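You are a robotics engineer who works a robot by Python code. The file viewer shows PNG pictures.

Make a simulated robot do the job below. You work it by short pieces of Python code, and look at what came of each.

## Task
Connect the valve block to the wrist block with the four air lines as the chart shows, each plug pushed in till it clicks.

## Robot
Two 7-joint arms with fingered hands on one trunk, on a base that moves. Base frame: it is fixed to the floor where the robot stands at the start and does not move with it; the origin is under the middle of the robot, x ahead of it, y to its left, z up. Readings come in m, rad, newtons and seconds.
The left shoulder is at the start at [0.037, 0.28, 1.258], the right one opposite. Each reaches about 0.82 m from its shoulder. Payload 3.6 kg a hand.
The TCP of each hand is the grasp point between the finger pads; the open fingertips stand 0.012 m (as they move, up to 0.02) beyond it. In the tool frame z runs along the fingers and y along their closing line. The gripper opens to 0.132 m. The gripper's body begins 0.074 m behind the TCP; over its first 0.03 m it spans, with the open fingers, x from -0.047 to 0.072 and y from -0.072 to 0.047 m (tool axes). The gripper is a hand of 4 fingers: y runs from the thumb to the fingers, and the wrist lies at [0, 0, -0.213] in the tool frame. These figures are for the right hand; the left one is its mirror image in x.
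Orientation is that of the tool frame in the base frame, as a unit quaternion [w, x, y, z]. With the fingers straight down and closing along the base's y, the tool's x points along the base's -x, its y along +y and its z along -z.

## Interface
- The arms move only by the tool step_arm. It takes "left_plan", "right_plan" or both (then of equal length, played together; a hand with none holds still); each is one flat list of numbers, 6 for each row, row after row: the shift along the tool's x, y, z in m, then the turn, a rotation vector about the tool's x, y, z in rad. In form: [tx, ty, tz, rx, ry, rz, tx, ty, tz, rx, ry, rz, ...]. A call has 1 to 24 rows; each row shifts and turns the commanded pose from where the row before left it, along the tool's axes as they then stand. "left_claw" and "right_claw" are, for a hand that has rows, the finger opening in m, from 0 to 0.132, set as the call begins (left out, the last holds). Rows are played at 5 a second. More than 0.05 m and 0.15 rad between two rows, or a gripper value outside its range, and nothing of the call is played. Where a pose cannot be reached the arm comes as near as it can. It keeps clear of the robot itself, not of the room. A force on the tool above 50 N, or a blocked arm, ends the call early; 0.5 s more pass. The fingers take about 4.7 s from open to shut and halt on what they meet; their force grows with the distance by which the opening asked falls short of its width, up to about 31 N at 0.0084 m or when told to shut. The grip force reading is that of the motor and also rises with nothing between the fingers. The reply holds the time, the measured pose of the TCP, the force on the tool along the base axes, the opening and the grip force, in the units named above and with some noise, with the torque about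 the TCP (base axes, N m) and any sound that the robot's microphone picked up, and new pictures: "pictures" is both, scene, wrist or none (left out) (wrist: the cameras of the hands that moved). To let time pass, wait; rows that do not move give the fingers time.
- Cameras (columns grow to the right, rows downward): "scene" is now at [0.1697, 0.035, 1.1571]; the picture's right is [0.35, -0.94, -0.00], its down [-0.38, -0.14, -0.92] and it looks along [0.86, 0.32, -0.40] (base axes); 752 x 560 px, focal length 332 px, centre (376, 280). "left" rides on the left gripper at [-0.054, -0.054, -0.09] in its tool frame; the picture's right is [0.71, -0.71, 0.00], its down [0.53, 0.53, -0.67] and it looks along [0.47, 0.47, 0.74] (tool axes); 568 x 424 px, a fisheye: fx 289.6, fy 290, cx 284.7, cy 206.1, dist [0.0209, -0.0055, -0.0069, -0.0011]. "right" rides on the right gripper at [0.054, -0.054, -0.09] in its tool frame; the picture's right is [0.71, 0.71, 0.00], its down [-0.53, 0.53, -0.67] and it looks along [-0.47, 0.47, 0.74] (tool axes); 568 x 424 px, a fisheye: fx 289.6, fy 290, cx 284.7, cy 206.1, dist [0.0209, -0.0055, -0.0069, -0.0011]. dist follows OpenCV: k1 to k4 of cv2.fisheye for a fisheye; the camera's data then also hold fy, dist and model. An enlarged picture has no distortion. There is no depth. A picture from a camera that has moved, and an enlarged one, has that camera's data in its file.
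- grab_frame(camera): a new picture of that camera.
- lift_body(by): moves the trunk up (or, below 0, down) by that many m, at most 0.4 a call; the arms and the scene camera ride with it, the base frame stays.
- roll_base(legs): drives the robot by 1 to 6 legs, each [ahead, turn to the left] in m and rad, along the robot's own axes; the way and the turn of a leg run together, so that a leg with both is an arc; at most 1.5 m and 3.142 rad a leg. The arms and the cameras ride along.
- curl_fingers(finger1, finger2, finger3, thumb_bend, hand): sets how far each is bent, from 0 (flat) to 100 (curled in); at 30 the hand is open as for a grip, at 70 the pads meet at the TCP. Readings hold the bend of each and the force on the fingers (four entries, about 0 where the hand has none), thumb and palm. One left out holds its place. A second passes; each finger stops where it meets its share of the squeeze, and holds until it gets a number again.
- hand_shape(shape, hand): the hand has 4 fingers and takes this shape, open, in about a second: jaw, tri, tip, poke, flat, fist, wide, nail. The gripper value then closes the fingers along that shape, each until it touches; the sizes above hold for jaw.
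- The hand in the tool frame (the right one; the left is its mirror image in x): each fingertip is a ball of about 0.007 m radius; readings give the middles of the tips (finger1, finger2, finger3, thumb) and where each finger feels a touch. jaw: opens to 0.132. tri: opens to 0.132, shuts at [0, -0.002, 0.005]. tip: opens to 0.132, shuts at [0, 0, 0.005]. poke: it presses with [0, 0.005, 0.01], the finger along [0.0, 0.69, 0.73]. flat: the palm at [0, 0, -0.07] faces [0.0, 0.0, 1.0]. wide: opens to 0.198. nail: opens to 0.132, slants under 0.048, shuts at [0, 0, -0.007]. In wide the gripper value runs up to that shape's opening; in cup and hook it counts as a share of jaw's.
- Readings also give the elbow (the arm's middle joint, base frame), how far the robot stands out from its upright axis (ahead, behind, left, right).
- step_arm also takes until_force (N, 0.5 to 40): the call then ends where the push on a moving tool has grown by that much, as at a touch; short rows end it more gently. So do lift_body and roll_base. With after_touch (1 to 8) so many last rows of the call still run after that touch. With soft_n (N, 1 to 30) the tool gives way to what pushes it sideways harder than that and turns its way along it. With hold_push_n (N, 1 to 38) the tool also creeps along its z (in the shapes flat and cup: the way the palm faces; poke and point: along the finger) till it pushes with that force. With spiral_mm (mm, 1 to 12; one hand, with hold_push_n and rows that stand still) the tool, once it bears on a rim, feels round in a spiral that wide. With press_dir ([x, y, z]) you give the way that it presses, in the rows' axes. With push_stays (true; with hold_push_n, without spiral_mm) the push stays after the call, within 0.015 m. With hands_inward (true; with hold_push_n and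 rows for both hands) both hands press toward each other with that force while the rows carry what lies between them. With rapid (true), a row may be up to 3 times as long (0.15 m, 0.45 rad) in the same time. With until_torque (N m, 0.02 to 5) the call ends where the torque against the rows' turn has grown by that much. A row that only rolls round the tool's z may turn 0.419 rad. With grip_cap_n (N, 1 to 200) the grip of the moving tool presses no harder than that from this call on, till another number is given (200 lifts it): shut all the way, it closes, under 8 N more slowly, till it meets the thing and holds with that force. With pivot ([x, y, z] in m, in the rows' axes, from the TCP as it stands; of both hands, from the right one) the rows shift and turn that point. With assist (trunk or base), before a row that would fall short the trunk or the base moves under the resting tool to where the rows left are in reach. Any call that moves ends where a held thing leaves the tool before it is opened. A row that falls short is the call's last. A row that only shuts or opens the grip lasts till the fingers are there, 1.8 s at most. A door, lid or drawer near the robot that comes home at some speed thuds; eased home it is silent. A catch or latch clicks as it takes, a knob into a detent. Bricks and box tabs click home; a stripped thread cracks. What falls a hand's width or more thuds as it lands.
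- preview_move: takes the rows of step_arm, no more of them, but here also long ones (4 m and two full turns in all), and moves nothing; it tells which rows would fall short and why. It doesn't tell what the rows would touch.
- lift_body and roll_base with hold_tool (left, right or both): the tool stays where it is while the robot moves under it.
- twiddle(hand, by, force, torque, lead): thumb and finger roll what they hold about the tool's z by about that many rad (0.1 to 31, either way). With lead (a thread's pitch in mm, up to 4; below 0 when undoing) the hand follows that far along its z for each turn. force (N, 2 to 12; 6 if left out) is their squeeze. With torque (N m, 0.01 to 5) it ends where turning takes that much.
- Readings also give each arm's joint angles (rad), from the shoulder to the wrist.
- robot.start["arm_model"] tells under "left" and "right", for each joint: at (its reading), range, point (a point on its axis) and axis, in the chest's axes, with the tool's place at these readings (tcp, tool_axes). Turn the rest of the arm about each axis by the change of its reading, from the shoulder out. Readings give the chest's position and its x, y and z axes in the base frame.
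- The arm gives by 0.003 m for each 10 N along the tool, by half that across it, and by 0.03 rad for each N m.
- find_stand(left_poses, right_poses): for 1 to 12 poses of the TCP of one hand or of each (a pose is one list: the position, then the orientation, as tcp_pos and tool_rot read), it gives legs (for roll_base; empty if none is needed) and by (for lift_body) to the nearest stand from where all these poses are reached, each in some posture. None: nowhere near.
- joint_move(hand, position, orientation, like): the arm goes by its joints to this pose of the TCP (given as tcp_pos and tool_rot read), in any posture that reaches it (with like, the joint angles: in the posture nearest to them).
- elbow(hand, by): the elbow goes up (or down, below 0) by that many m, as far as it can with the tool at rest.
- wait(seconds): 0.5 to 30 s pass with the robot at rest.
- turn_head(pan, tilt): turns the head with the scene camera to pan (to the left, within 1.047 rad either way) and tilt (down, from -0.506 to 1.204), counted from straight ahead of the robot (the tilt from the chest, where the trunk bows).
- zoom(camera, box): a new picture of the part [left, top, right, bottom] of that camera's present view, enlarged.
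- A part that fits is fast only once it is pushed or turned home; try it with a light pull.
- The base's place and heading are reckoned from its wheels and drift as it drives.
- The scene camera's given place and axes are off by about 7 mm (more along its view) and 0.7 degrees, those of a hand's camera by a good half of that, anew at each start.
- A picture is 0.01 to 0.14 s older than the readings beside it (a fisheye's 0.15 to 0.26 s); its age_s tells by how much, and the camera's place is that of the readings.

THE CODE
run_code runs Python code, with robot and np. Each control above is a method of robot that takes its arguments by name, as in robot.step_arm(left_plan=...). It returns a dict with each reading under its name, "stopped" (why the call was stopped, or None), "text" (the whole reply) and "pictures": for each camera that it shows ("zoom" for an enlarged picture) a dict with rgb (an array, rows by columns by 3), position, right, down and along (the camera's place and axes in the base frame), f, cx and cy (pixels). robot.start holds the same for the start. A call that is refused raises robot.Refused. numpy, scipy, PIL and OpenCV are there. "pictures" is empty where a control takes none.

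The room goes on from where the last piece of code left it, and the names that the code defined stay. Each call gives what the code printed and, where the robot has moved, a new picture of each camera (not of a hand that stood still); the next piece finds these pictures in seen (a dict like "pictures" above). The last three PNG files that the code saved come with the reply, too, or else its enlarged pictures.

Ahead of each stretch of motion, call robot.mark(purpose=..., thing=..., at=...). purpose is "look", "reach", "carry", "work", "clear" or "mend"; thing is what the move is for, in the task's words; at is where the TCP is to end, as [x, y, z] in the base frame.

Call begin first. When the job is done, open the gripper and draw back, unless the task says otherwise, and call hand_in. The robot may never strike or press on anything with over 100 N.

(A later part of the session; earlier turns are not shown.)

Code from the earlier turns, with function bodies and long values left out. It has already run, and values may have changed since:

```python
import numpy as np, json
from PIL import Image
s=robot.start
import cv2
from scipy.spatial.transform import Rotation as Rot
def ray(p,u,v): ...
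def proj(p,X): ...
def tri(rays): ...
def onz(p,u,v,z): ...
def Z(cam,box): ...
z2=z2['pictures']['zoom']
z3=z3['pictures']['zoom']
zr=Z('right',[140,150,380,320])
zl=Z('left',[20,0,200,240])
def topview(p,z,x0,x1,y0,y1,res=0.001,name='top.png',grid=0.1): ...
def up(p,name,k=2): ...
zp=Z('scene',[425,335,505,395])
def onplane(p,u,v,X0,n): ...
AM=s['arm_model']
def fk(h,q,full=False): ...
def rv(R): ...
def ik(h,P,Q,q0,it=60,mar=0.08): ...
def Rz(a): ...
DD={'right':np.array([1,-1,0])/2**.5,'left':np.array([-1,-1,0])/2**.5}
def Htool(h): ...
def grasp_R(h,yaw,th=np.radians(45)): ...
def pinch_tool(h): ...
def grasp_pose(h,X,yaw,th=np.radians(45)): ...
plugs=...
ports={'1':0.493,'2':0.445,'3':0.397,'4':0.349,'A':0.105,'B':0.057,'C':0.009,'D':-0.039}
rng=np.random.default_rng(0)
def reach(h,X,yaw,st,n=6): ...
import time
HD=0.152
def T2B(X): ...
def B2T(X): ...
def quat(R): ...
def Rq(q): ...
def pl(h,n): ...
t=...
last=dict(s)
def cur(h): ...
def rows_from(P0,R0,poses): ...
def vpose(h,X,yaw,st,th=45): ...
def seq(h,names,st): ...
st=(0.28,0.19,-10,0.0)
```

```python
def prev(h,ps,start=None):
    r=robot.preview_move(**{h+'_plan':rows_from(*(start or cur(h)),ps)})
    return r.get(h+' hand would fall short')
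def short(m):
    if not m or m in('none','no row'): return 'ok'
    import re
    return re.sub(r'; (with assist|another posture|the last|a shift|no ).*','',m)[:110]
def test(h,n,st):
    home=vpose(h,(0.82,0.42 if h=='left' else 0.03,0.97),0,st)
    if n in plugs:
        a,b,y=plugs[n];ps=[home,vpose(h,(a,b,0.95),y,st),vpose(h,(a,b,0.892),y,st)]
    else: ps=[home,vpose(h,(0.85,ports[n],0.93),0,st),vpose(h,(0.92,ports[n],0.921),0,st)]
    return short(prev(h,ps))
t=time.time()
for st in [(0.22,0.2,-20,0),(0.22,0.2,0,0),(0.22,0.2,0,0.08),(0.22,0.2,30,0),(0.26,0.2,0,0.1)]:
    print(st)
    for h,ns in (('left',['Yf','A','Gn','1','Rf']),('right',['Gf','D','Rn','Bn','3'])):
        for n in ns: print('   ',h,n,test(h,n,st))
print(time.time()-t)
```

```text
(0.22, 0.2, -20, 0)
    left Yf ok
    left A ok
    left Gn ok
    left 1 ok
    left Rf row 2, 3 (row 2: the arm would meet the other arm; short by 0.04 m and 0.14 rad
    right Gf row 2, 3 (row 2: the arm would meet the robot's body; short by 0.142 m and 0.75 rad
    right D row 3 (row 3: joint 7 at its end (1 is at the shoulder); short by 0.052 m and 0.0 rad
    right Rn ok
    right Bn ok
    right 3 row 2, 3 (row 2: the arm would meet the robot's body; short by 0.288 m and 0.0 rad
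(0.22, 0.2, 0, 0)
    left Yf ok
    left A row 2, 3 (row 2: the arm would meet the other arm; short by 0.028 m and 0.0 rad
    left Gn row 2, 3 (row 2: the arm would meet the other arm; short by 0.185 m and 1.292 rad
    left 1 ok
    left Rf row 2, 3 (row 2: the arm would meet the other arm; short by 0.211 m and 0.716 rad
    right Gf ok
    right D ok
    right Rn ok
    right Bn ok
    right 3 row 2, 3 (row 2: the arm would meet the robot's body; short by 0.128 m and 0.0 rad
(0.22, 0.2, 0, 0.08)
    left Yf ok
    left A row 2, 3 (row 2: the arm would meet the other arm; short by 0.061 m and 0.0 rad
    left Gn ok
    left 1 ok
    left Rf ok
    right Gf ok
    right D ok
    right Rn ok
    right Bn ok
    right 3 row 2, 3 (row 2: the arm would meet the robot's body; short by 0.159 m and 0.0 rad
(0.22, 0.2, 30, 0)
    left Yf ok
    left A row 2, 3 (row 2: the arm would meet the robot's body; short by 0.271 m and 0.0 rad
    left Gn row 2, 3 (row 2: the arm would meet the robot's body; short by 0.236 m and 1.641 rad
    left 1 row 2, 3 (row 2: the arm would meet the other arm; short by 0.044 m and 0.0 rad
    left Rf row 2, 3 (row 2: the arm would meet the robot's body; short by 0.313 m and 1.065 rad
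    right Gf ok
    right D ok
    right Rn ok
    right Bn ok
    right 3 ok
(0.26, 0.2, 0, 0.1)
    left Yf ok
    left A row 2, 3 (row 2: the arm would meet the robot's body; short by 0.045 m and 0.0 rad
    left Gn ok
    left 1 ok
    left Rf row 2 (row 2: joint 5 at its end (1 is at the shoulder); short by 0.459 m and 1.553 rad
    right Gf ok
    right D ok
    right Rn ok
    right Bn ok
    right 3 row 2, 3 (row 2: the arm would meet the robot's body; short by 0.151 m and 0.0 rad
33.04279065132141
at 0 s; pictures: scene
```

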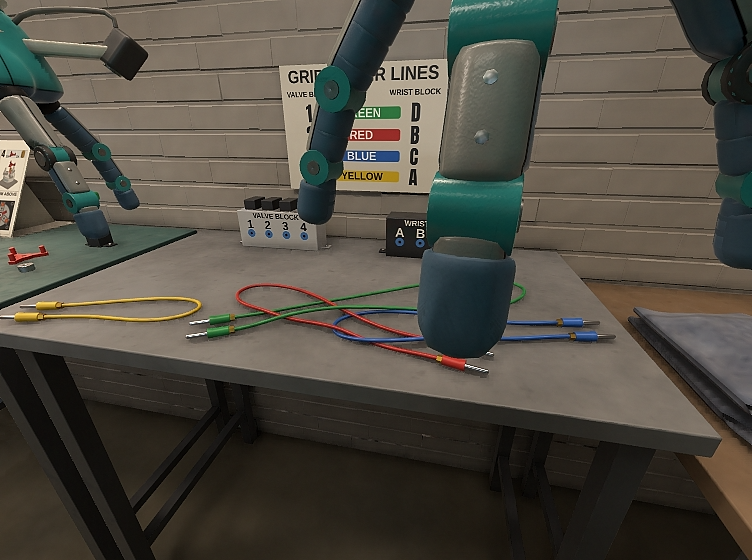

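```python
def chest(): return np.array(last['chest position']),np.array(last['chest axes']).T
def ik_w(h,P,R,q0):
    c,A=chest();return ik(h,A.T@(P-c),A.T@R,q0,100)
qa=np.array(last['right_joint angles'])
for X,yaw in [((0.45,-0.22,1.05),45),((0.46,-0.16,1.07),50),((0.48,-0.2,1.08),40),((0.42,-0.15,1.08),70)]:
    P,R=grasp_pose('right',X,np.radians(yaw))
    for q0 in ([1.0,1.0,-0.9,1.9,-1.3,0.9,-0.8],[1.5,0.9,-1.2,1.9,-1.3,0.9,-0.8]):
        q,e=ik_w('right',P,R,q0)
        p,_,pts,_=fk('right',q,True)
        tr=np.array([fk('right',qa+(q-qa)*k)[0] for k in np.linspace(0,1,21)])
        d=tr[-1]-tr[0];L=np.linalg.norm(d);d/=L
        tt=np.clip((tr-tr[0])@d,0,L);dev=np.linalg.norm(tr-tr[0]-np.outer(tt,d),axis=1).max()
        print(X,yaw,q,round(e,4),'elbow',pts[3],'wrist',pts[5],'dev',round(dev,3),'mid',tr[10])
```

```text
(0.45, -0.22, 1.05) 45 [ 0.8991  1.3582 -0.9802  2.2253 -1.9713  0.735  -0.3772] 0.0002 elbow [ 0.1813 -0.5571 -0.0057] wrist [ 0.3477 -0.322  -0.0334] dev 0.259 mid [0.4809 0.0354 0.0682]
(0.45, -0.22, 1.05) 45 [ 1.1966  1.425  -1.3528  2.2335 -2.0142  0.5731 -0.2553] 0.0 elbow [ 0.1892 -0.5517  0.043 ] wrist [ 0.3476 -0.3218 -0.0335] dev 0.251 mid [0.4919 0.0341 0.0469]
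(0.46, -0.16, 1.07) 50 [ 1.0517  1.1979 -1.0295  2.1746 -1.9513  0.8253 -0.3631] 0.0001 elbow [ 0.2298 -0.5254 -0.0102] wrist [ 0.3667 -0.2705 -0.0133] dev 0.255 mid [0.4499 0.0786 0.0814]
(0.46, -0.16, 1.07) 50 [ 1.3123  1.266  -1.3598  2.1807 -1.9616  0.644  -0.2538] 0.0002 elbow [ 0.2343 -0.5214  0.0435] wrist [ 0.3669 -0.2705 -0.0133] dev 0.246 mid [0.4667 0.0745 0.0586]
(0.48, -0.2, 1.08) 40 [ 1.0559  1.2742 -1.0218  2.1687 -2.0043  0.8429 -0.2203] 0.0002 elbow [ 0.2146 -0.5374  0.004 ] wrist [ 0.3687 -0.2926 -0.0032] dev 0.261 mid [0.4606 0.0642 0.089 ]
(0.48, -0.2, 1.08) 40 [ 1.3233  1.3375 -1.3618  2.1749 -2.0219  0.6789 -0.1063] 0.0 elbow [ 0.2176 -0.5325  0.0539] wrist [ 0.3689 -0.2925 -0.0033] dev 0.252 mid [0.4749 0.062  0.0671]
(0.42, -0.15, 1.08) 70 [ 0.9744  1.2083 -0.9044  2.1606 -1.5569  0.8526 -0.9171] 0.0002 elbow [ 0.2196 -0.532  -0.0199] wrist [ 0.3702 -0.2855 -0.0031] dev 0.257 mid [0.4564 0.0703 0.0843]
(0.42, -0.15, 1.08) 70 [ 1.2284  1.2981 -1.2343  2.1695 -1.4734  0.6552 -0.93  ] 0.0001 elbow [ 0.2223 -0.5314  0.0344] wrist [ 0.37   -0.2854 -0.0033] dev 0.244 mid [0.4764 0.063  0.0533]
at 0 s; pictures: none, as the robot has not moved
```

```python
def upd(r):
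    for k,v in r.items():
        if k not in('pictures',): last[k]=v
    return r
P,R=grasp_pose('right',(0.47,-0.24,1.10),np.radians(45))
q,e=ik_w('right',P,R,[1.2,1.3,-1.2,2.1,-1.9,0.7,-0.3]);print(q,e)
robot.mark(purpose='reach',thing='air line plugs (right hand to its ready pose)',at=[float(x) for x in P])
try:
    r=upd(robot.joint_move(hand='right',position=[float(x) for x in P],orientation=quat(R),like=[float(x) for x in q]));print(r['text'])
except robot.Refused as e: print('refused',e)
```

```text
[ 1.1984  1.4751 -1.1939  2.1592 -1.6946  0.6557 -0.5156] 0.0002538065669166337
time_s: 5.7
left_tcp_pos: [0.2951, 0.3636, 1.1083]
left_tool_rot: [-0.001, 0.0, 1.0, -0.001]
left_force: [0.2, 0.0, -0.1]
left_ft_torque: [0.01, 0.0, -0.02]
left_width: 0.1318
left_grasp_force: 0.1
left_shape: jaw
left_bend: [30.0, 30.0, 30.0, 30.0]
left_finger forces: [0.0, 0.0, 0.1, 0.0, 0.0, 0.0]
left_fingertips: [[-0.0734, 0.0002, 0.0048], [0.0004, 0.0722, 0.0048], [0.0731, 0.0, 0.0049], [0.0002, -0.074, 0.0054]]
left_joint angles: [0.883, 1.723, -0.684, 2.381, -1.312, 1.534, -0.632]
left_elbow: [0.1032, 0.5795, 1.327]
right_tcp_pos: [0.474, -0.2358, 1.112]
right_tool_rot: [-0.269, 0.925, -0.001, 0.27]
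right_force: [-0.3, 0.1, -0.5]
right_ft_torque: [-0.01, -0.02, -0.02]
right_width: 0.132
right_grasp_force: 0.0
right_shape: jaw
right_bend: [30.0, 30.0, 30.0, 30.0]
right_finger forces: [0.1, 0.0, 0.0, 0.1, 0.1, 0.0]
right_fingertips: [[0.0714, 0.0, 0.0052], [0.0011, 0.0715, 0.005], [-0.0717, 0.0004, 0.0048], [0.0, -0.0729, 0.0052]]
right_joint angles: [1.155, 1.473, -1.136, 2.166, -1.695, 0.681, -0.52]
right_elbow: [0.1781, -0.559, 1.2996]
trunk travel left (down, up): [-0.526, 0.149]
robot x, y, heading: [-0.0025, 0.0005, -0.006]
stands out: [0.549, 0.25, 0.651, 0.628]
chest position: [0.0016, 0.0005, 1.2494]
chest axes: [[1.0, 0.0, -0.007], [0.0, 1.0, 0.0], [0.007, 0.0, 1.0]]
head pan, tilt: [0.356, 0.414]
at 6 s; pictures: scene, right
```

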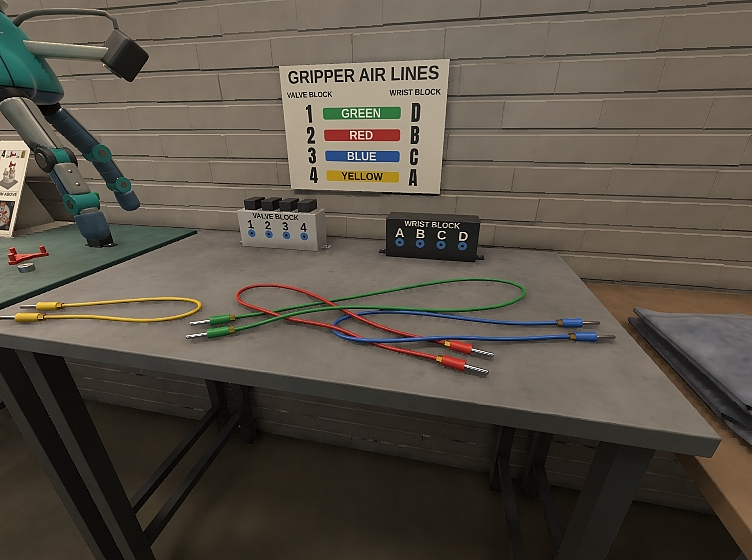

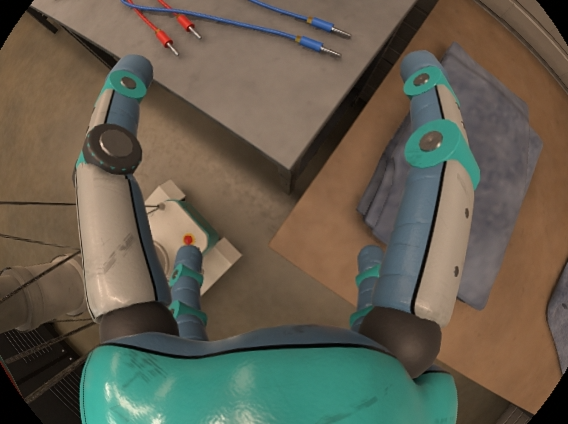

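```python
S1=seen['scene'];R1=seen['right']
zch=Z('scene',[265,50,465,200]);zv1=Z('scene',[225,185,345,275]);zw1=Z('scene',[372,195,492,285])
Image.fromarray(np.concatenate([zv1['rgb'],zw1['rgb']],1)).save('a.png')
Image.fromarray(zch['rgb']).save('b.png')
def rings(p,minA=60):
    hsv=cv2.cvtColor(p['rgb'],cv2.COLOR_RGB2HSV)
    m=((hsv[...,0]>98)&(hsv[...,0]<118)&(hsv[...,1]>90)&(hsv[...,2]>60)).astype('u1')
    cs,hi=cv2.findContours(m,cv2.RETR_CCOMP,cv2.CHAIN_APPROX_NONE);out=[]
    for c,h_ in zip(cs,hi[0]):
        if h_[3]<0 and h_[2]>=0 and cv2.contourArea(c)>minA:
            e=cv2.fitEllipse(c);out.append((e[0][0],e[0][1],e[1][0],e[1][1]))
    return sorted(out)
for p in (zv1,zw1):
    for u,v,a,b in rings(p):
        X=onplane(p,u,v,T2B([0.93,0,0]),T2B([1,0,0]));print(round(u,1),round(v,1),round(a,1),round(b,1),B2T(X))
topview(S1,0.888,0.3,1.15,-0.35,0.9,res=0.001);
```

```text
169.3 299.5 39.5 50.1 [0.93   0.4958 0.9211]
276.0 306.1 40.6 50.1 [0.93   0.4473 0.9211]
384.6 312.8 41.9 50.4 [0.93   0.3989 0.921 ]
495.8 319.7 43.1 50.5 [0.93   0.3505 0.921 ]
174.1 294.0 50.6 53.0 [0.93   0.1086 0.9209]
301.6 301.8 51.5 53.7 [0.93   0.06   0.9209]
431.6 309.8 51.8 55.3 [0.93   0.0115 0.9208]
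564.8 318.0 52.2 56.9 [ 0.93   -0.037   0.9208]
at 6 s; pictures: a.png, b.png, top.png
```

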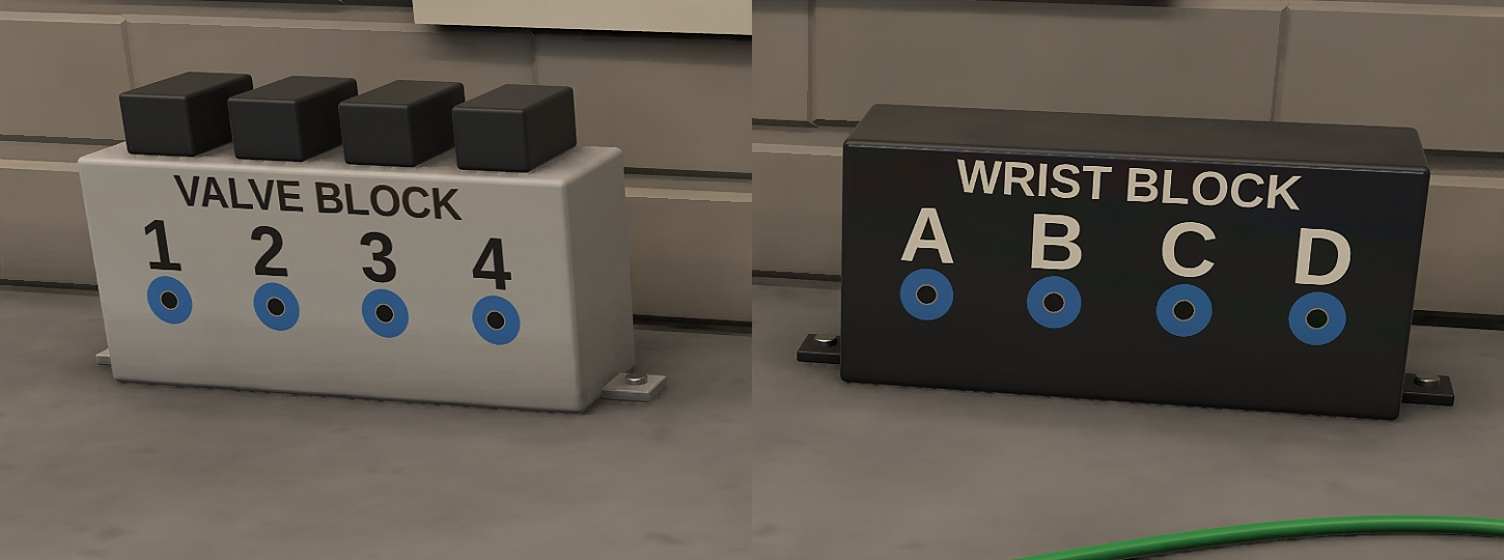

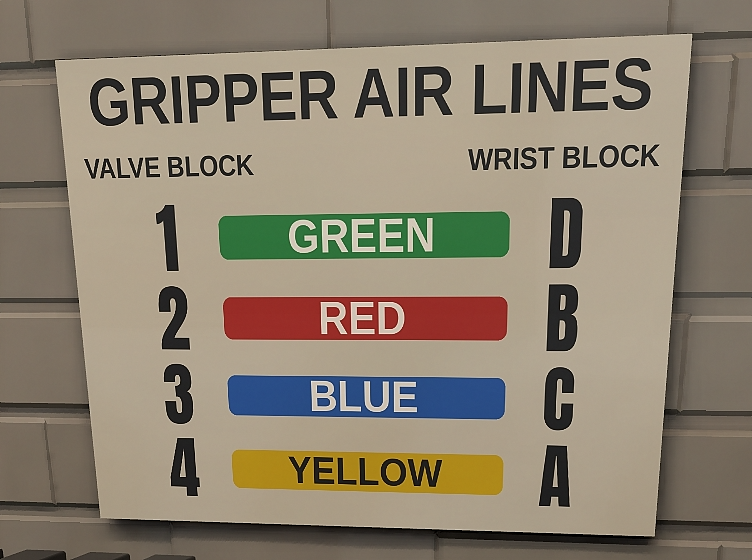

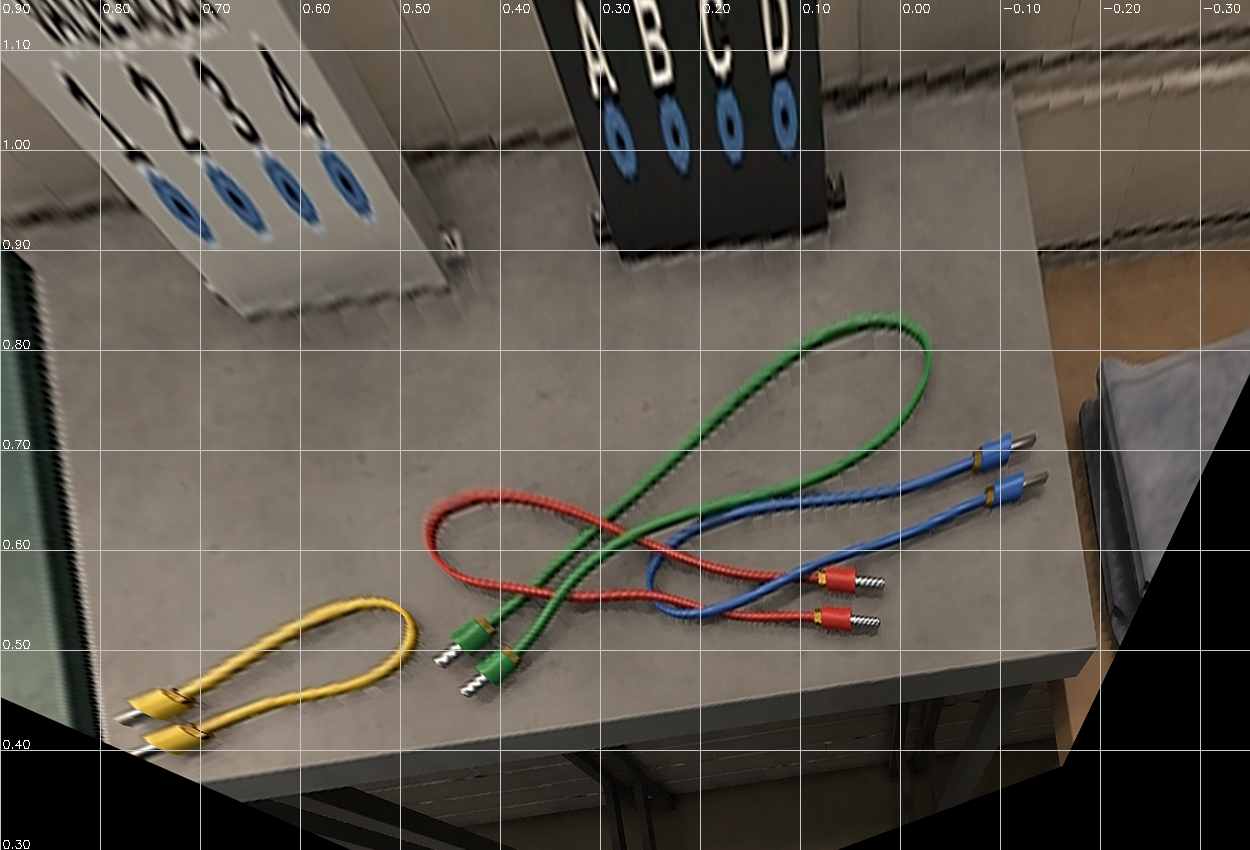

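```python
from scipy.optimize import least_squares
def drive_end(legs,x0):
    x=np.array(x0[:2],float);hd=x0[2]
    for a,b in legs:
        x=x+a*np.sinc(b/2/np.pi)*np.array([np.cos(hd+b/2),np.sin(hd+b/2)]);hd+=b
    return np.r_[x,hd]
x0=last['robot x, y, heading'];goal=np.r_[T2B([0.22,0.2,0])[:2],HD-np.radians(20)]
f=lambda p:drive_end([[0.04,p[0]],[p[1],0],[0.04,p[2]]],x0)-goal
p=least_squares(f,[0.9,0.25,-1.1]).x;legs=[[0.04,float(p[0])],[float(p[1]),0],[0.04,float(p[2])]];print(legs)
robot.mark(purpose='reach',thing='yellow air line (stand at the table)',at=[0.55,0.53,1.11])
r=upd(robot.roll_base(legs=legs));print(r['text'])
```

```text
[[0.04, 1.0232845418747158], [0.23155328345692877, 0], [0.04, -1.2143503922735819]]
time_s: 13.6
left_tcp_pos: [0.5367, 0.5607, 1.1073]
left_tool_rot: [-0.001, 0.09, 0.996, -0.001]
left_force: [0.8, -0.4, -0.3]
left_ft_torque: [0.0, 0.0, -0.03]
left_width: 0.1318
left_grasp_force: 0.0
left_shape: jaw
left_bend: [30.0, 30.0, 30.0, 30.0]
left_finger forces: [0.0, 0.0, 0.0, 0.0, 0.1, 0.0]
left_fingertips: [[-0.0734, 0.0002, 0.0048], [0.0004, 0.0722, 0.0048], [0.0731, 0.0, 0.0049], [0.0002, -0.074, 0.0054]]
left_joint angles: [0.883, 1.723, -0.682, 2.381, -1.311, 1.536, -0.63]
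left_elbow: [0.384, 0.8058, 1.3245]
right_tcp_pos: [0.6057, -0.0628, 1.1126]
right_tool_rot: [-0.244, 0.92, -0.083, 0.294]
right_force: [-0.8, 0.3, 0.1]
right_ft_torque: [0.01, -0.01, 0.03]
right_width: 0.132
right_grasp_force: 0.0
right_shape: jaw
right_bend: [30.0, 30.0, 30.0, 30.0]
right_finger forces: [0.0, 0.0, 0.2, 0.0, 0.0, 0.0]
right_fingertips: [[0.0714, 0.0, 0.0052], [0.0011, 0.0715, 0.005], [-0.0717, 0.0004, 0.0048], [0.0, -0.0729, 0.0052]]
right_joint angles: [1.154, 1.477, -1.134, 2.168, -1.693, 0.681, -0.524]
right_elbow: [0.2545, -0.3244, 1.2986]
trunk travel left (down, up): [-0.527, 0.149]
robot x, y, heading: [0.1793, 0.2554, -0.18]
stands out: [0.549, 0.259, 0.651, 0.629]
chest position: [0.1845, 0.256, 1.2503]
chest axes: [[0.9837, -0.1796, -0.0068], [0.1797, 0.9837, 0.0001], [0.0067, -0.0013, 1.0]]
head pan, tilt: [0.356, 0.414]
at 14 s; pictures: scene, right, left
```

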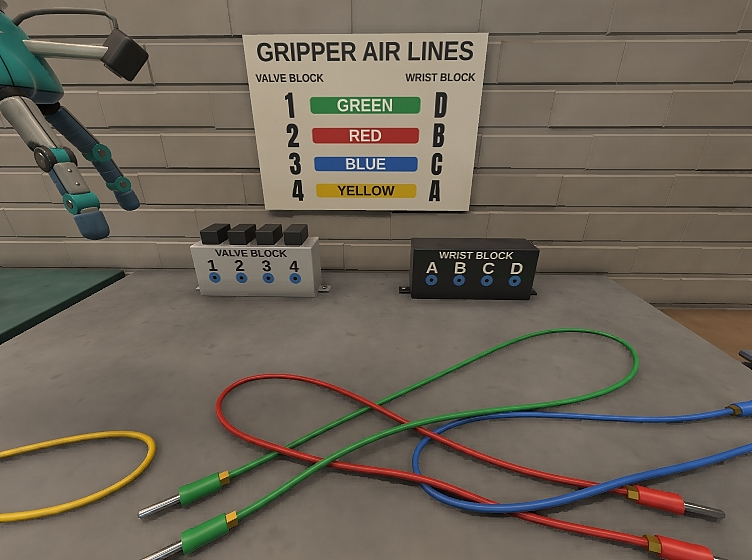

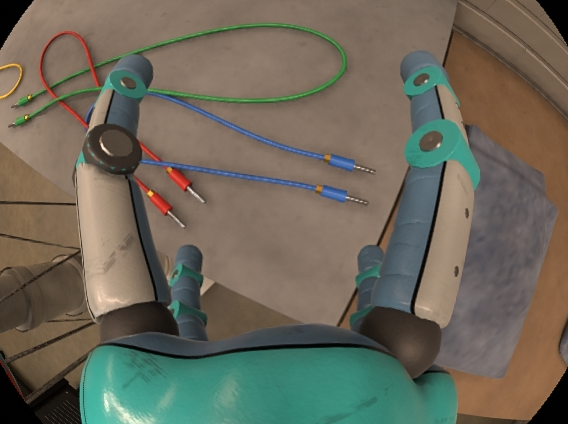

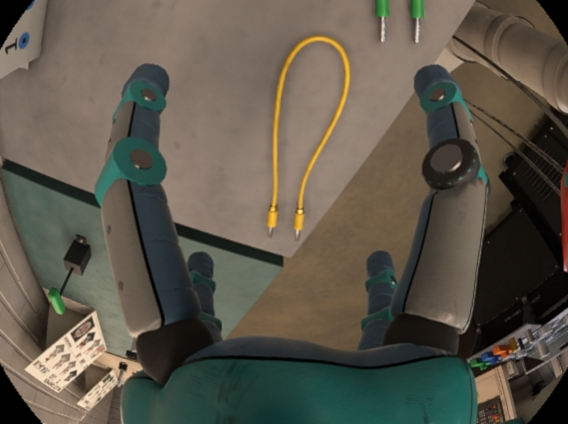

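```python
S2=seen['scene'];R2=seen['right'];L2=seen['left'];st2=dict(last)
def ZX(cam,p,X,w):
    u,v=proj(p,X);H,W=p['rgb'].shape[:2]
    h_=w*(560/752 if cam=='scene' else 1)
    u=np.clip(u,w/2,W-w/2);v=np.clip(v,h_/2,H-h_/2)
    return Z(cam,[u-w/2,v-h_/2,u+w/2,v+h_/2])
zv2=Z('scene',[190,215,330,320]);zw2=Z('scene',[400,215,540,320])
zg2=Z('scene',[125,465,250,560]);zr2=Z('scene',[615,460,750,560])
ly2=Z('left',[250,185,320,255]);lg2=Z('left',[365,0,435,70]);lp2=Z('left',[0,10,70,80])
rb2=Z('right',[305,140,385,220]);rr2=Z('right',[135,155,215,235]);rg2=Z('right',[0,75,70,145])
def cat(ps,name):
    ims=[p['rgb'] if isinstance(p,dict) else p for p in ps];H=max(i.shape[0] for i in ims)
    Image.fromarray(np.concatenate([np.pad(i,((0,H-i.shape[0]),(0,0),(0,0))) for i in ims],1)).save(name)
cat([zg2,zr2],'a.png');cat([ly2,lg2,lp2],'b.png');cat([rb2,rr2,rg2],'c.png')
print({a:(b if a!='rgb' else b.shape) for a,b in lg2.items()})
print(rings(zv2),rings(zw2))
```

```text
{'position': array([0.5812, 0.4958, 1.2002]), 'right': array([-0.8229, -0.5682,  0.0003]), 'down': array([-0.4227,  0.6125,  0.6679]), 'along': array([-0.3796,  0.5495, -0.7442]), 'f': 1284.2, 'cx': -363.7, 'cy': 1233.9, 'age_s': 0.189, 'rgb': (568, 568, 3)}
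[(134.71466064453125, 332.8625793457031, 50.29237365722656, 63.14862823486328), (277.4869384765625, 334.4561767578125, 51.41461181640625, 62.58417892456055), (420.3030700683594, 336.20916748046875, 52.42325973510742, 62.06792068481445), (563.7793579101562, 337.7973327636719, 53.27836608886719, 61.262813568115234)] [(169.79156494140625, 346.21343994140625, 55.4254035949707, 61.97709274291992), (317.5781555175781, 347.8883972167969, 55.01089096069336, 62.65812683105469), (465.3924255371094, 349.6905822753906, 54.431610107421875, 63.98405838012695), (613.9401245117188, 351.2994384765625, 53.72883605957031, 65.14100646972656)]
at 14 s; pictures: a.png, b.png, c.png
```

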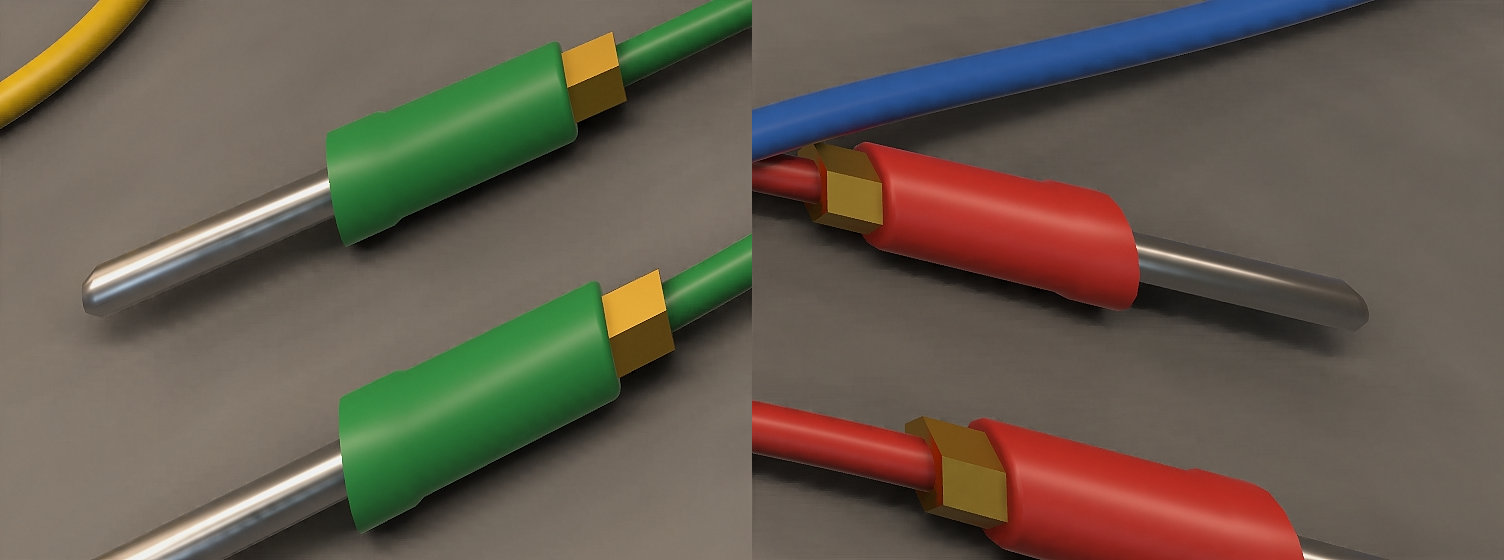

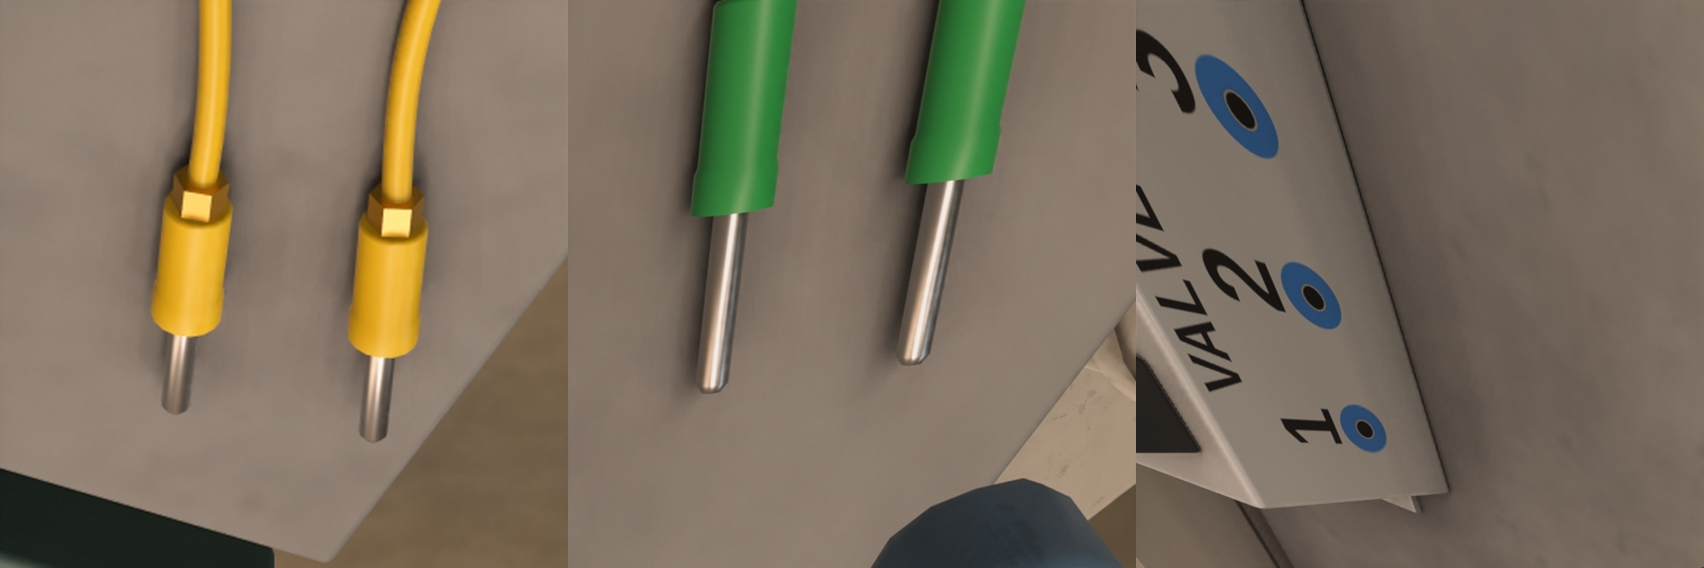

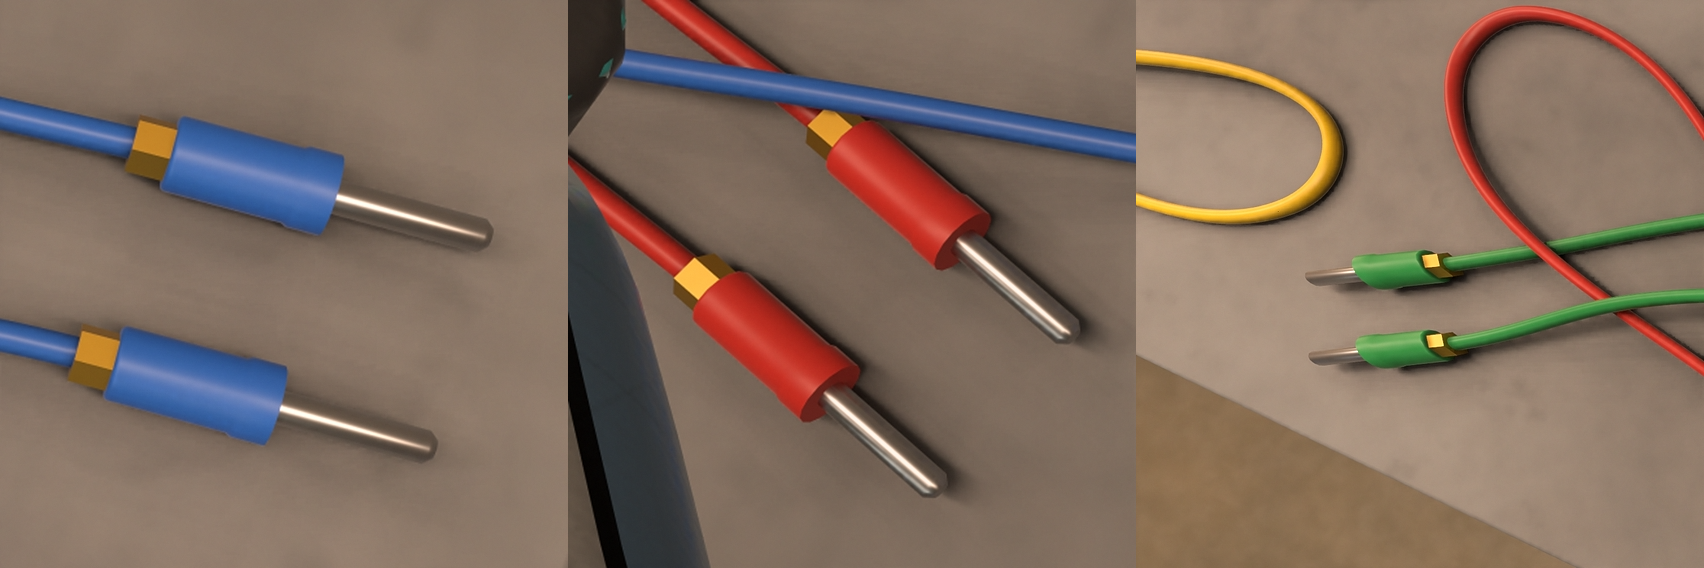

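```python
CAL={c:np.zeros(6) for c in('scene','left','right')}
def cc(p,cam,cal=None):
    c=(cal or CAL)[cam];A=np.c_[p['right'],p['down'],p['along']]
    u_,_,vt=np.linalg.svd(A);A=u_@vt
    B=A@cv2.Rodrigues(np.array(c[3:],float))[0];q=dict(p)
    q['position']=np.array(p['position'])+A@c[:3];q['right'],q['down'],q['along']=B.T
    return q
OBS=[]  # (picture,cam,epoch,name,u,v,sigma_px)
def ob(p,cam,ep,sig=2.0,**kw):
    for n,(u,v) in kw.items(): OBS.append(({k:x for k,x in p.items() if k!='rgb'},cam,ep,n,u,v,sig))
PN=['p1','p2','p3','p4','pA','pB','pC','pD']
for p,ep,ns in((zv1,0,PN[:4]),(zw1,0,PN[4:]),(zv2,1,PN[:4]),(zw2,1,PN[4:])):
    ob(p,'scene',ep,0.5,**{n:r_[:2] for n,r_ in zip(ns,rings(p))})
ob(z3,'scene',0,1.5,RnT=(291,392),RnN=(160,358),RfT=(305,346),BfT=(590,261),BnT=(632,298),BfN=(483,260),BnN=(517,297))
ob(zp,'scene',0,3,RnT=(597,347),RnN=(140,222),RfT=(644,185))
ob(z2,'scene',0,1.5,GnN=(580,314),GfN=(582,285),GnT=(467,335),GfT=(476,302),YfT=(51,259),YfN=(149,256),YnN=(104,285))
ob(zr,'right',0,1.5,RnT=(84,133),RnN=(160,186),RfT=(51,163),RfN=(127,212),GnN=(471,343),GfN=(463,367))
ob(zl,'left',0,1.5,GnN=(346,261),GfN=(298,257),GnT=(371,349),GfT=(332,346),YfT=(311,537),YnT=(338,543),YfN=(304,511),YnN=(331,517))
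ob(R1,'right',0,1.0,BfT=(350,37),BnT=(340,55),RnT=(178,54),RfT=(200,39))
ob(zg2,'scene',1,4,GfT=(86,296),GfN=(594,78),GnN=(638,324))
ob(zr2,'scene',1,4,RfT=(613,309),RfN=(95,190),RnN=(210,472))
ob(ly2,'left',1,2.5,YfT=(175,409),YnT=(373,437),YfN=(201,196),YnN=(397,210))
ob(lg2,'left',1,2,GfT=(143,391),GnT=(343,364))
ob(lp2,'left',1,1.5,p1=(229,429),p2=(177,297),p3=(104,110))
ob(rb2,'right',1,2,BfT=(491,236),BnT=(436,447),BfN=(153,151),BnN=(95,359))
ob(rr2,'right',1,2,RfT=(505,336),RnT=(371,489),RfN=(268,134),RnN=(135,282))
ob(rg2,'right',1,2,GfT=(173,278),GnT=(177,358),GfN=(301,264),GnN=(305,343))
NEP=2;REF=1;EXTRA=[]
def ba(verbose=True):
    pls=sorted({o[3][:-1] for o in OBS if o[3][0]!='p'})
    def unpack(x):
        cal={c:x[6*i:6*i+6] for i,c in enumerate(('scene','left','right'))}
        k=18;eps=x[k:k+3*NEP].reshape(-1,3);k+=3*NEP
        g=x[k:k+8];k+=8   # u,v,z of port 1, heading, pitch, gap, plug z, tip-to-nut length
        F={}
        for i,n in enumerate(PN): F[n]=Rz(g[3])@np.array([g[0],g[1]-g[4]*i-(g[5] if i>3 else 0),g[2]])
        pp=x[k:].reshape(-1,5)
        for n,(a,b,y,dz,pit) in zip(pls,pp):
            d=np.array([np.cos(y),np.sin(y),pit]);F[n+'N']=np.array([a,b,g[6]+dz]);F[n+'T']=F[n+'N']+g[7]*d
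        return cal,eps,g,F,pp
    def res(x):
        cal,eps,g,F,pp=unpack(x);r=[];cache={}
        for p,cam,ep,n,u,v,sg in OBS:
            key=(cam,tuple(p['position']),p['f'],p['cx'],p['cy'])
            if key not in cache: cache[key]=cc(p,cam,cal)
            X=Rz(eps[ep][2])@F[n]+np.r_[eps[ep][:2],0]
            r+=list((proj(cache[key],X)-[u,v])/sg)
        r+=list(cal['scene']/[.005,.005,.008,.009,.009,.009])
        for c in('left','right'): r+=list(cal[c]/[.003,.003,.004,.005,.005,.005])
        for e in range(NEP): r+=list(eps[e]/(1e-6 if e==REF else 0.03))
        r+=list(pp[:,3]/0.0005)+list(pp[:,4]/0.015)
        for f_ in EXTRA: r+=list(f_(cal,eps,g,F))
        return np.array(r)
    x=np.r_[np.zeros(18+3*NEP),0.93,0.495,0.921,HD,0.0484,0.1936,0.892,0.061]
    for n in pls:
        a,b,y=plugs[n];x=np.r_[x,T2B([a,b,0])[:2],np.radians(y)+HD,0,0]
    o=least_squares(res,x,loss='soft_l1',x_scale=0.01);cal,eps,g,F,pp=unpack(o.x)
    sd=np.sqrt(np.diag(np.linalg.inv(o.jac.T@o.jac)))
    if verbose:
        for i,c in enumerate(cal):print(c,cal[c],'+-',sd[6*i:6*i+6])
        print('eps',eps,'\ng',g,'+-',sd[18+3*NEP:26+3*NEP]);print(dict(zip(pls,pp)))
        rr=o.fun[:2*len(OBS)].reshape(-1,2);print('rms',rr.std(),[(OBS[i][1:4],rr[i].round(1)) for i in np.where(np.abs(rr).max(1)>2)[0]])
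    return cal,eps,g,F
t=time.time();cal,eps,g,F=ba();print(time.time()-t)
```

```text
scene [-0.0011 -0.0009 -0.008   0.0025 -0.0163 -0.0077] +- [0.002  0.0021 0.0024 0.0006 0.003  0.0014]
left [-0.0015 -0.0028 -0.0034  0.002  -0.0009 -0.0002] +- [0.0027 0.003  0.0027 0.0028 0.0035 0.0032]
right [ 0.002   0.0014  0.0007  0.0009 -0.0048  0.0012] +- [0.0018 0.0017 0.0028 0.0032 0.0021 0.0033]
eps [[ 0.0019 -0.0039  0.0019]
 [-0.      0.     -0.    ]] 
g [0.9391 0.5101 0.9216 0.1659 0.0496 0.1979 0.8897 0.0624] +- [0.0038 0.005  0.0034 0.0035 0.0004 0.0018 0.0035 0.0006]
{'Bf': array([ 0.6888, -0.0678, -1.2157,  0.    , -0.0007]), 'Bn': array([ 0.6518, -0.0805, -1.2195,  0.0001,  0.0048]), 'Gf': array([ 0.514 ,  0.4254,  2.2823,  0.0001, -0.0007]), 'Gn': array([ 0.4845,  0.3994,  2.286 ,  0.0002, -0.0037]), 'Rf': array([ 0.5671,  0.0862, -1.6607, -0.    ,  0.0133]), 'Rn': array([ 0.5282,  0.0902, -1.6665, -0.0001,  0.0134]), 'Yf': array([ 0.4375,  0.7347,  2.0516, -0.0001,  0.0065]), 'Yn': array([ 0.4027,  0.7165,  2.121 , -0.0002,  0.0552])}
rms 0.4359284284917447 []
5.65451717376709
at 14 s; pictures: none, as the robot has not moved
```

```python
CAL={k:v.copy() for k,v in cal.items()};HD=g[3];PORT={n[1]:F[n] for n in PN};ZP=g[6]
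from scipy.spatial.transform import Slerp
def lerp(a,b,t): return a[0]+(b[0]-a[0])*t, a[1]@Rot.from_rotvec(rv(a[1].T@b[1])*t).as_matrix()
def path(start,wps,v=0.04,w=0.13,smooth=3,ease=True,n=None):
    pts=[start]+list(wps)
    for _ in range(smooth):
        if len(pts)<3:break
        q=[pts[0]]
        for i in range(len(pts)-1):
            if i>0:q.append(lerp(pts[i],pts[i+1],.25))
            if i<len(pts)-2:q.append(lerp(pts[i],pts[i+1],.75))
        pts=q+[pts[-1]]
    c=np.r_[0,np.cumsum([max(np.linalg.norm(b[0]-a[0])/v,np.linalg.norm(rv(a[1].T@b[1]))/w,1e-9) for a,b in zip(pts,pts[1:])])]
    if n is None: n=int(np.ceil(c[-1]+(1.2 if ease and c[-1]>1.5 else 0)))
    wt=np.ones(n)
    if ease and n>2: wt[0]=.5;wt[-1]=.35
    S=np.cumsum(wt)/wt.sum()*c[-1];out=[]
    for s_ in S:
        i=min(np.searchsorted(c,s_-1e-12)-1,len(pts)-2);i=max(i,0)
        out.append(lerp(pts[i],pts[i+1],(s_-c[i])/(c[i+1]-c[i])))
    return out
def brief(r,h):
    ks=['tcp_pos','force','ft_torque','width','grasp_force','bend','finger forces','fingertips','joint angles']
    print('stopped:',r.get('stopped'),'t',r.get('time_s'))
    print('  '+' | '.join('%s %s'%(k,r.get(h+'_'+k)) for k in ks))
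    for k,v in r.items():
        if k not in s and not k.startswith('right_' if h=='left' else 'left_'): print('  *',k,':',v)
def play(h,poses,claw=None,start=None,quiet=False,**kw):
    rows=rows_from(*(start or cur(h)),poses)
    while rows:
        a={h+'_plan':rows[:144]};rows=rows[144:]
        if claw is not None:a[h+'_claw']=claw
        r=upd(robot.step_arm(**a,**kw))
        if not quiet or r['stopped']: brief(r,h)
        if r['stopped']:break
    return r
def mark(p,t,P): robot.mark(purpose=p,thing=t,at=[float(x) for x in P])
def dirv(y): return np.array([np.cos(y),np.sin(y),0])
K=np.array([0,0,1.]);rad=np.radians
yY=2.06;XY=F['YfN']+0.0115*dirv(yY)
wps=[grasp_pose('left',(0.56,0.60,1.05),rad(5),rad(18)),grasp_pose('left',(0.52,0.68,0.99),rad(65),rad(35)),grasp_pose('left',XY+0.04*K,yY)]
ps=path(cur('left'),wps,w=0.14);print(len(ps),prev('left',ps[:24]))
q=np.array(last['left_joint angles'])
for P,R in ps[::3]+ps[-1:]:
    q,e=ik_w('left',P,R,q);print(q,round(e,4))
print(prev('left',wps+[grasp_pose('left',XY,yY),grasp_pose('left',XY+[0.03,0,0.06],yY-0.3),grasp_pose('left',PORT['A']-0.09*dirv(HD),HD),grasp_pose('left',PORT['A']-0.01*dirv(HD),HD)]))
P,R=grasp_pose('left',PORT['A']-0.015*dirv(HD),HD);print(ik_w('left',P,R,[1.5,0.6,-1.0,1,-1,0.8,-0.8]))
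```

```text
24 row 23 (row 23: joint 1, 2 at its end (1 is at the shoulder); short by 0.017 m and 0.122 rad; another posture of the arm reaches the last pose; with assist the robot looks for a place from which the rows are in reach)
[ 0.8582  1.7435 -0.6899  2.3877 -1.3346  1.4906 -0.582 ] 0.0003
[ 0.7562  1.8595 -0.7137  2.4298 -1.4591  1.2761 -0.2376] 0.0002
[-0.1754  1.991   0.0796  2.4329 -1.6216  1.0707  0.2108] 0.0002
[-1.0719  1.9503  0.8696  2.4333 -1.9048  1.1557  0.7157] 0.0038
[-1.0719  2.0544  0.7332  2.4333 -2.0476  1.2396  1.2317] 0.0133
[-1.0719  2.2329  0.5562  2.4333 -2.1004  1.3081  1.7845] 0.0096
[-1.0719  2.456   0.359   2.398  -2.0032  1.2316  2.262 ] 0.0001
[-1.0719  2.4856  0.2225  2.3062 -1.7969  1.1102  2.4325] 0.0163
[-1.0719  2.4856  0.154   2.2615 -1.699   1.0473  2.4806] 0.0239
row 3, 4, 5, 6, 7 (row 3: joint 1, 2 at its end (1 is at the shoulder); short by 0.023 m and 0.175 rad; another posture of the arm reaches the last pose; with assist the robot looks for a place from which the rows are in reach)
(array([ 1.4404,  0.2122, -1.8154,  0.7048, -2.1597,  0.8997,  0.7952]), np.float64(4.997022692121765e-05))
at 14 s; pictures: scene
```

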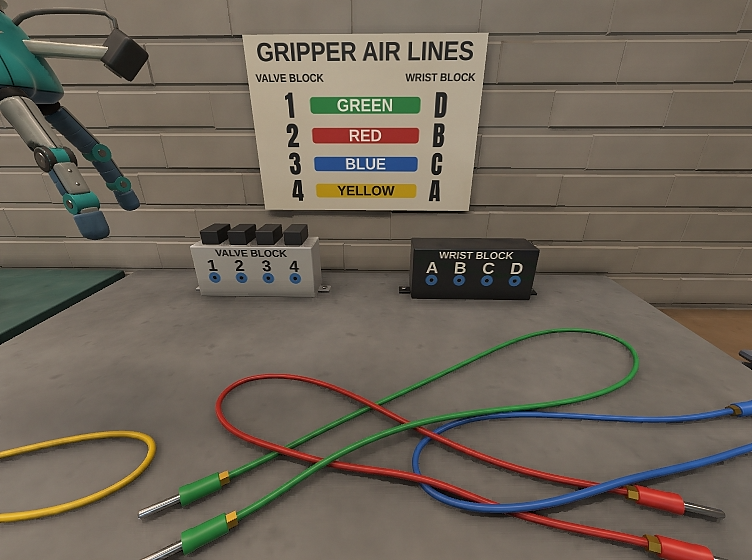

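```python
def manifold(h,P,R,n=60,c=None):
    rg=np.array(AM[h]['range']);out=[]
    cpos,A=c or chest()
    for k in range(n):
        q,e=ik(h,A.T@(P-cpos),A.T@R,rng.uniform(rg[:,0],rg[:,1]),60,0.03)
        if e<1e-3: out.append(np.r_[q,fk(h,q,True)[2][3]])
    out=np.array(out)
    if len(out): out=out[np.lexsort((out[:,2],out[:,5]>0))]
    return out
P,R=grasp_pose('left',XY,yY)
m=manifold('left',P,R,80);print(m[::2].round(2))
P,R=grasp_pose('left',XY+0.04*K,yY)
m=manifold('left',P,R,50);print(m[::2].round(2))
```

```text
[[ 1.5   1.34 -2.54  2.19  1.22 -1.26 -0.5   0.21  0.54  0.06]
 [ 1.48  1.36 -2.5   2.19  1.22 -1.28 -0.51  0.2   0.54  0.06]
 [ 1.47  1.36 -2.49  2.19  1.22 -1.29 -0.51  0.2   0.54  0.06]
 [ 1.41  1.4  -2.4   2.19  1.2  -1.34 -0.53  0.19  0.55  0.05]
 [ 0.66  1.54 -1.47  2.21  1.09 -1.68 -0.69  0.11  0.58 -0.  ]
 [ 0.4   1.51 -1.15  2.21  1.05 -1.78 -0.74  0.09  0.59 -0.03]
 [ 0.13  1.43 -0.8   2.2   0.98 -1.91 -0.83  0.06  0.59 -0.06]
 [ 0.03  1.37 -0.67  2.19  0.93 -1.98 -0.88  0.05  0.58 -0.08]
 [ 0.03  1.37 -0.67  2.19  0.93 -1.98 -0.88  0.05  0.58 -0.08]
 [-0.06 -0.1   0.53  2.19 -0.93 -1.98 -2.68  0.02  0.27 -0.31]
 [-0.06 -0.1   0.54  2.19 -0.94 -1.97 -2.68  0.03  0.27 -0.31]
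 [ 0.13 -0.33  0.8   2.2  -1.11 -1.72 -2.85  0.08  0.2  -0.3 ]
 [ 1.41  1.4  -2.4   2.19 -1.94  1.34  2.61  0.19  0.55  0.05]
 [ 0.87  1.54 -1.73  2.21 -2.02  1.6   2.49  0.13  0.58  0.01]
 [ 0.21  1.46 -0.91  2.2  -2.13  1.87  2.34  0.07  0.59 -0.05]
 [ 0.04  1.38 -0.68  2.19 -2.21  1.97  2.27  0.05  0.59 -0.08]
 [ 0.03  1.37 -0.67  2.19 -2.21  1.98  2.26  0.05  0.58 -0.08]
 [ 0.01 -0.2   0.64  2.19  2.13  1.87  0.38  0.05  0.24 -0.31]
 [ 0.12 -0.32  0.79  2.19  2.04  1.73  0.3   0.07  0.2  -0.3 ]
 [ 1.5  -0.18  2.53  2.19  1.72  0.42 -0.14  0.32  0.17 -0.06]
 [ 1.5  -0.17  2.54  2.19  1.72  0.42 -0.14  0.32  0.17 -0.06]]
[[ 1.62  1.48 -2.53  2.28  1.24 -1.38 -0.58  0.17  0.55  0.09]
 [ 1.42  1.57 -2.28  2.29  1.21 -1.49 -0.62  0.15  0.57  0.07]
 [ 0.68  1.64 -1.39  2.3   1.16 -1.73 -0.71  0.1   0.59  0.02]
 [ 0.07  1.49 -0.64  2.28  1.06 -1.98 -0.84  0.05  0.59 -0.04]
 [ 0.18 -0.29  0.8   2.29 -1.16 -1.8  -2.97  0.09  0.21 -0.3 ]
 [ 1.61  1.48 -2.52  2.28 -1.9   1.38  2.56  0.17  0.55  0.09]
 [ 1.61  1.49 -2.52  2.28 -1.9   1.38  2.56  0.17  0.55  0.09]
 [ 0.31  1.59 -0.95  2.29 -2.02  1.85  2.37  0.07  0.59 -0.01]
 [ 0.1  -0.21  0.69  2.28  2.04  1.91  0.22  0.07  0.24 -0.3 ]
 [ 1.39 -0.36  2.23  2.29  1.73  0.73 -0.13  0.29  0.13 -0.1 ]
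 [ 1.58 -0.18  2.49  2.28  1.69  0.46 -0.2   0.32  0.16 -0.03]
 [ 1.62 -0.13  2.54  2.28  1.68  0.4  -0.21  0.33  0.17 -0.02]]
at 14 s; pictures: none, as the robot has not moved
```

```python
def wpose(h,W,yaw,th):
    R=grasp_R(h,yaw,th);return np.array(W)+0.213*R[:,2],R
def wrist(p): return p[0]-0.213*p[1][:,2]
end=grasp_pose('left',XY+0.04*K,yY);print(wrist(cur('left')),wrist(end))
wps=[wpose('left',(0.59,0.57,1.23),rad(5),rad(20)),wpose('left',(0.57,0.59,1.15),rad(65),rad(37)),end]
ps=path(cur('left'),wps,w=0.14);print(len(ps),prev('left',ps[:24]))
q=np.array(last['left_joint angles'])
for i,(P,R) in enumerate(ps):
    q,e=ik_w('left',P,R,q)
    if i%3==2:print(P,q,round(e,4))
print(prev('left',ps[3::4]+[grasp_pose('left',XY,yY),grasp_pose('left',XY+[0.05,0,0.05],yY-0.3),grasp_pose('left',(0.72,0.55,0.96),rad(50)),grasp_pose('left',PORT['A']-0.09*dirv(HD),HD),grasp_pose('left',PORT['A']-0.01*dirv(HD),HD)]))
```

```text
[0.5372 0.5611 1.3203] [0.5    0.6172 1.0933]
24 None
[0.5755 0.5655 1.0834] [ 0.8165  1.7038 -0.7299  2.3317 -1.4815  1.4016 -0.3561] 0.0
[0.6184 0.574  1.0553] [ 0.7628  1.6453 -0.7773  2.2804 -1.7121  1.3129  0.0385] 0.0
[0.6445 0.5946 1.0298] [ 0.71    1.5886 -0.8172  2.2592 -1.9629  1.3212  0.4763] 0.0
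[0.6458 0.6327 1.0082] [ 0.6475  1.5543 -0.8514  2.2597 -2.1734  1.4325  0.8985] 0.0
[0.6236 0.6783 0.9896] [ 0.5805  1.5289 -0.8819  2.2534 -2.2907  1.6054  1.2781] 0.0
[0.5734 0.7125 0.972 ] [ 0.5027  1.5039 -0.8977  2.256  -2.2846  1.7954  1.6567] 0.0
[0.4959 0.7351 0.9554] [ 0.3767  1.5163 -0.8873  2.2814 -2.1609  1.9103  2.0591] 0.0
[0.4292 0.7502 0.9427] [ 0.2431  1.567  -0.8721  2.289  -2.0281  1.8834  2.3565] 0.0002
None
at 14 s; pictures: scene
```

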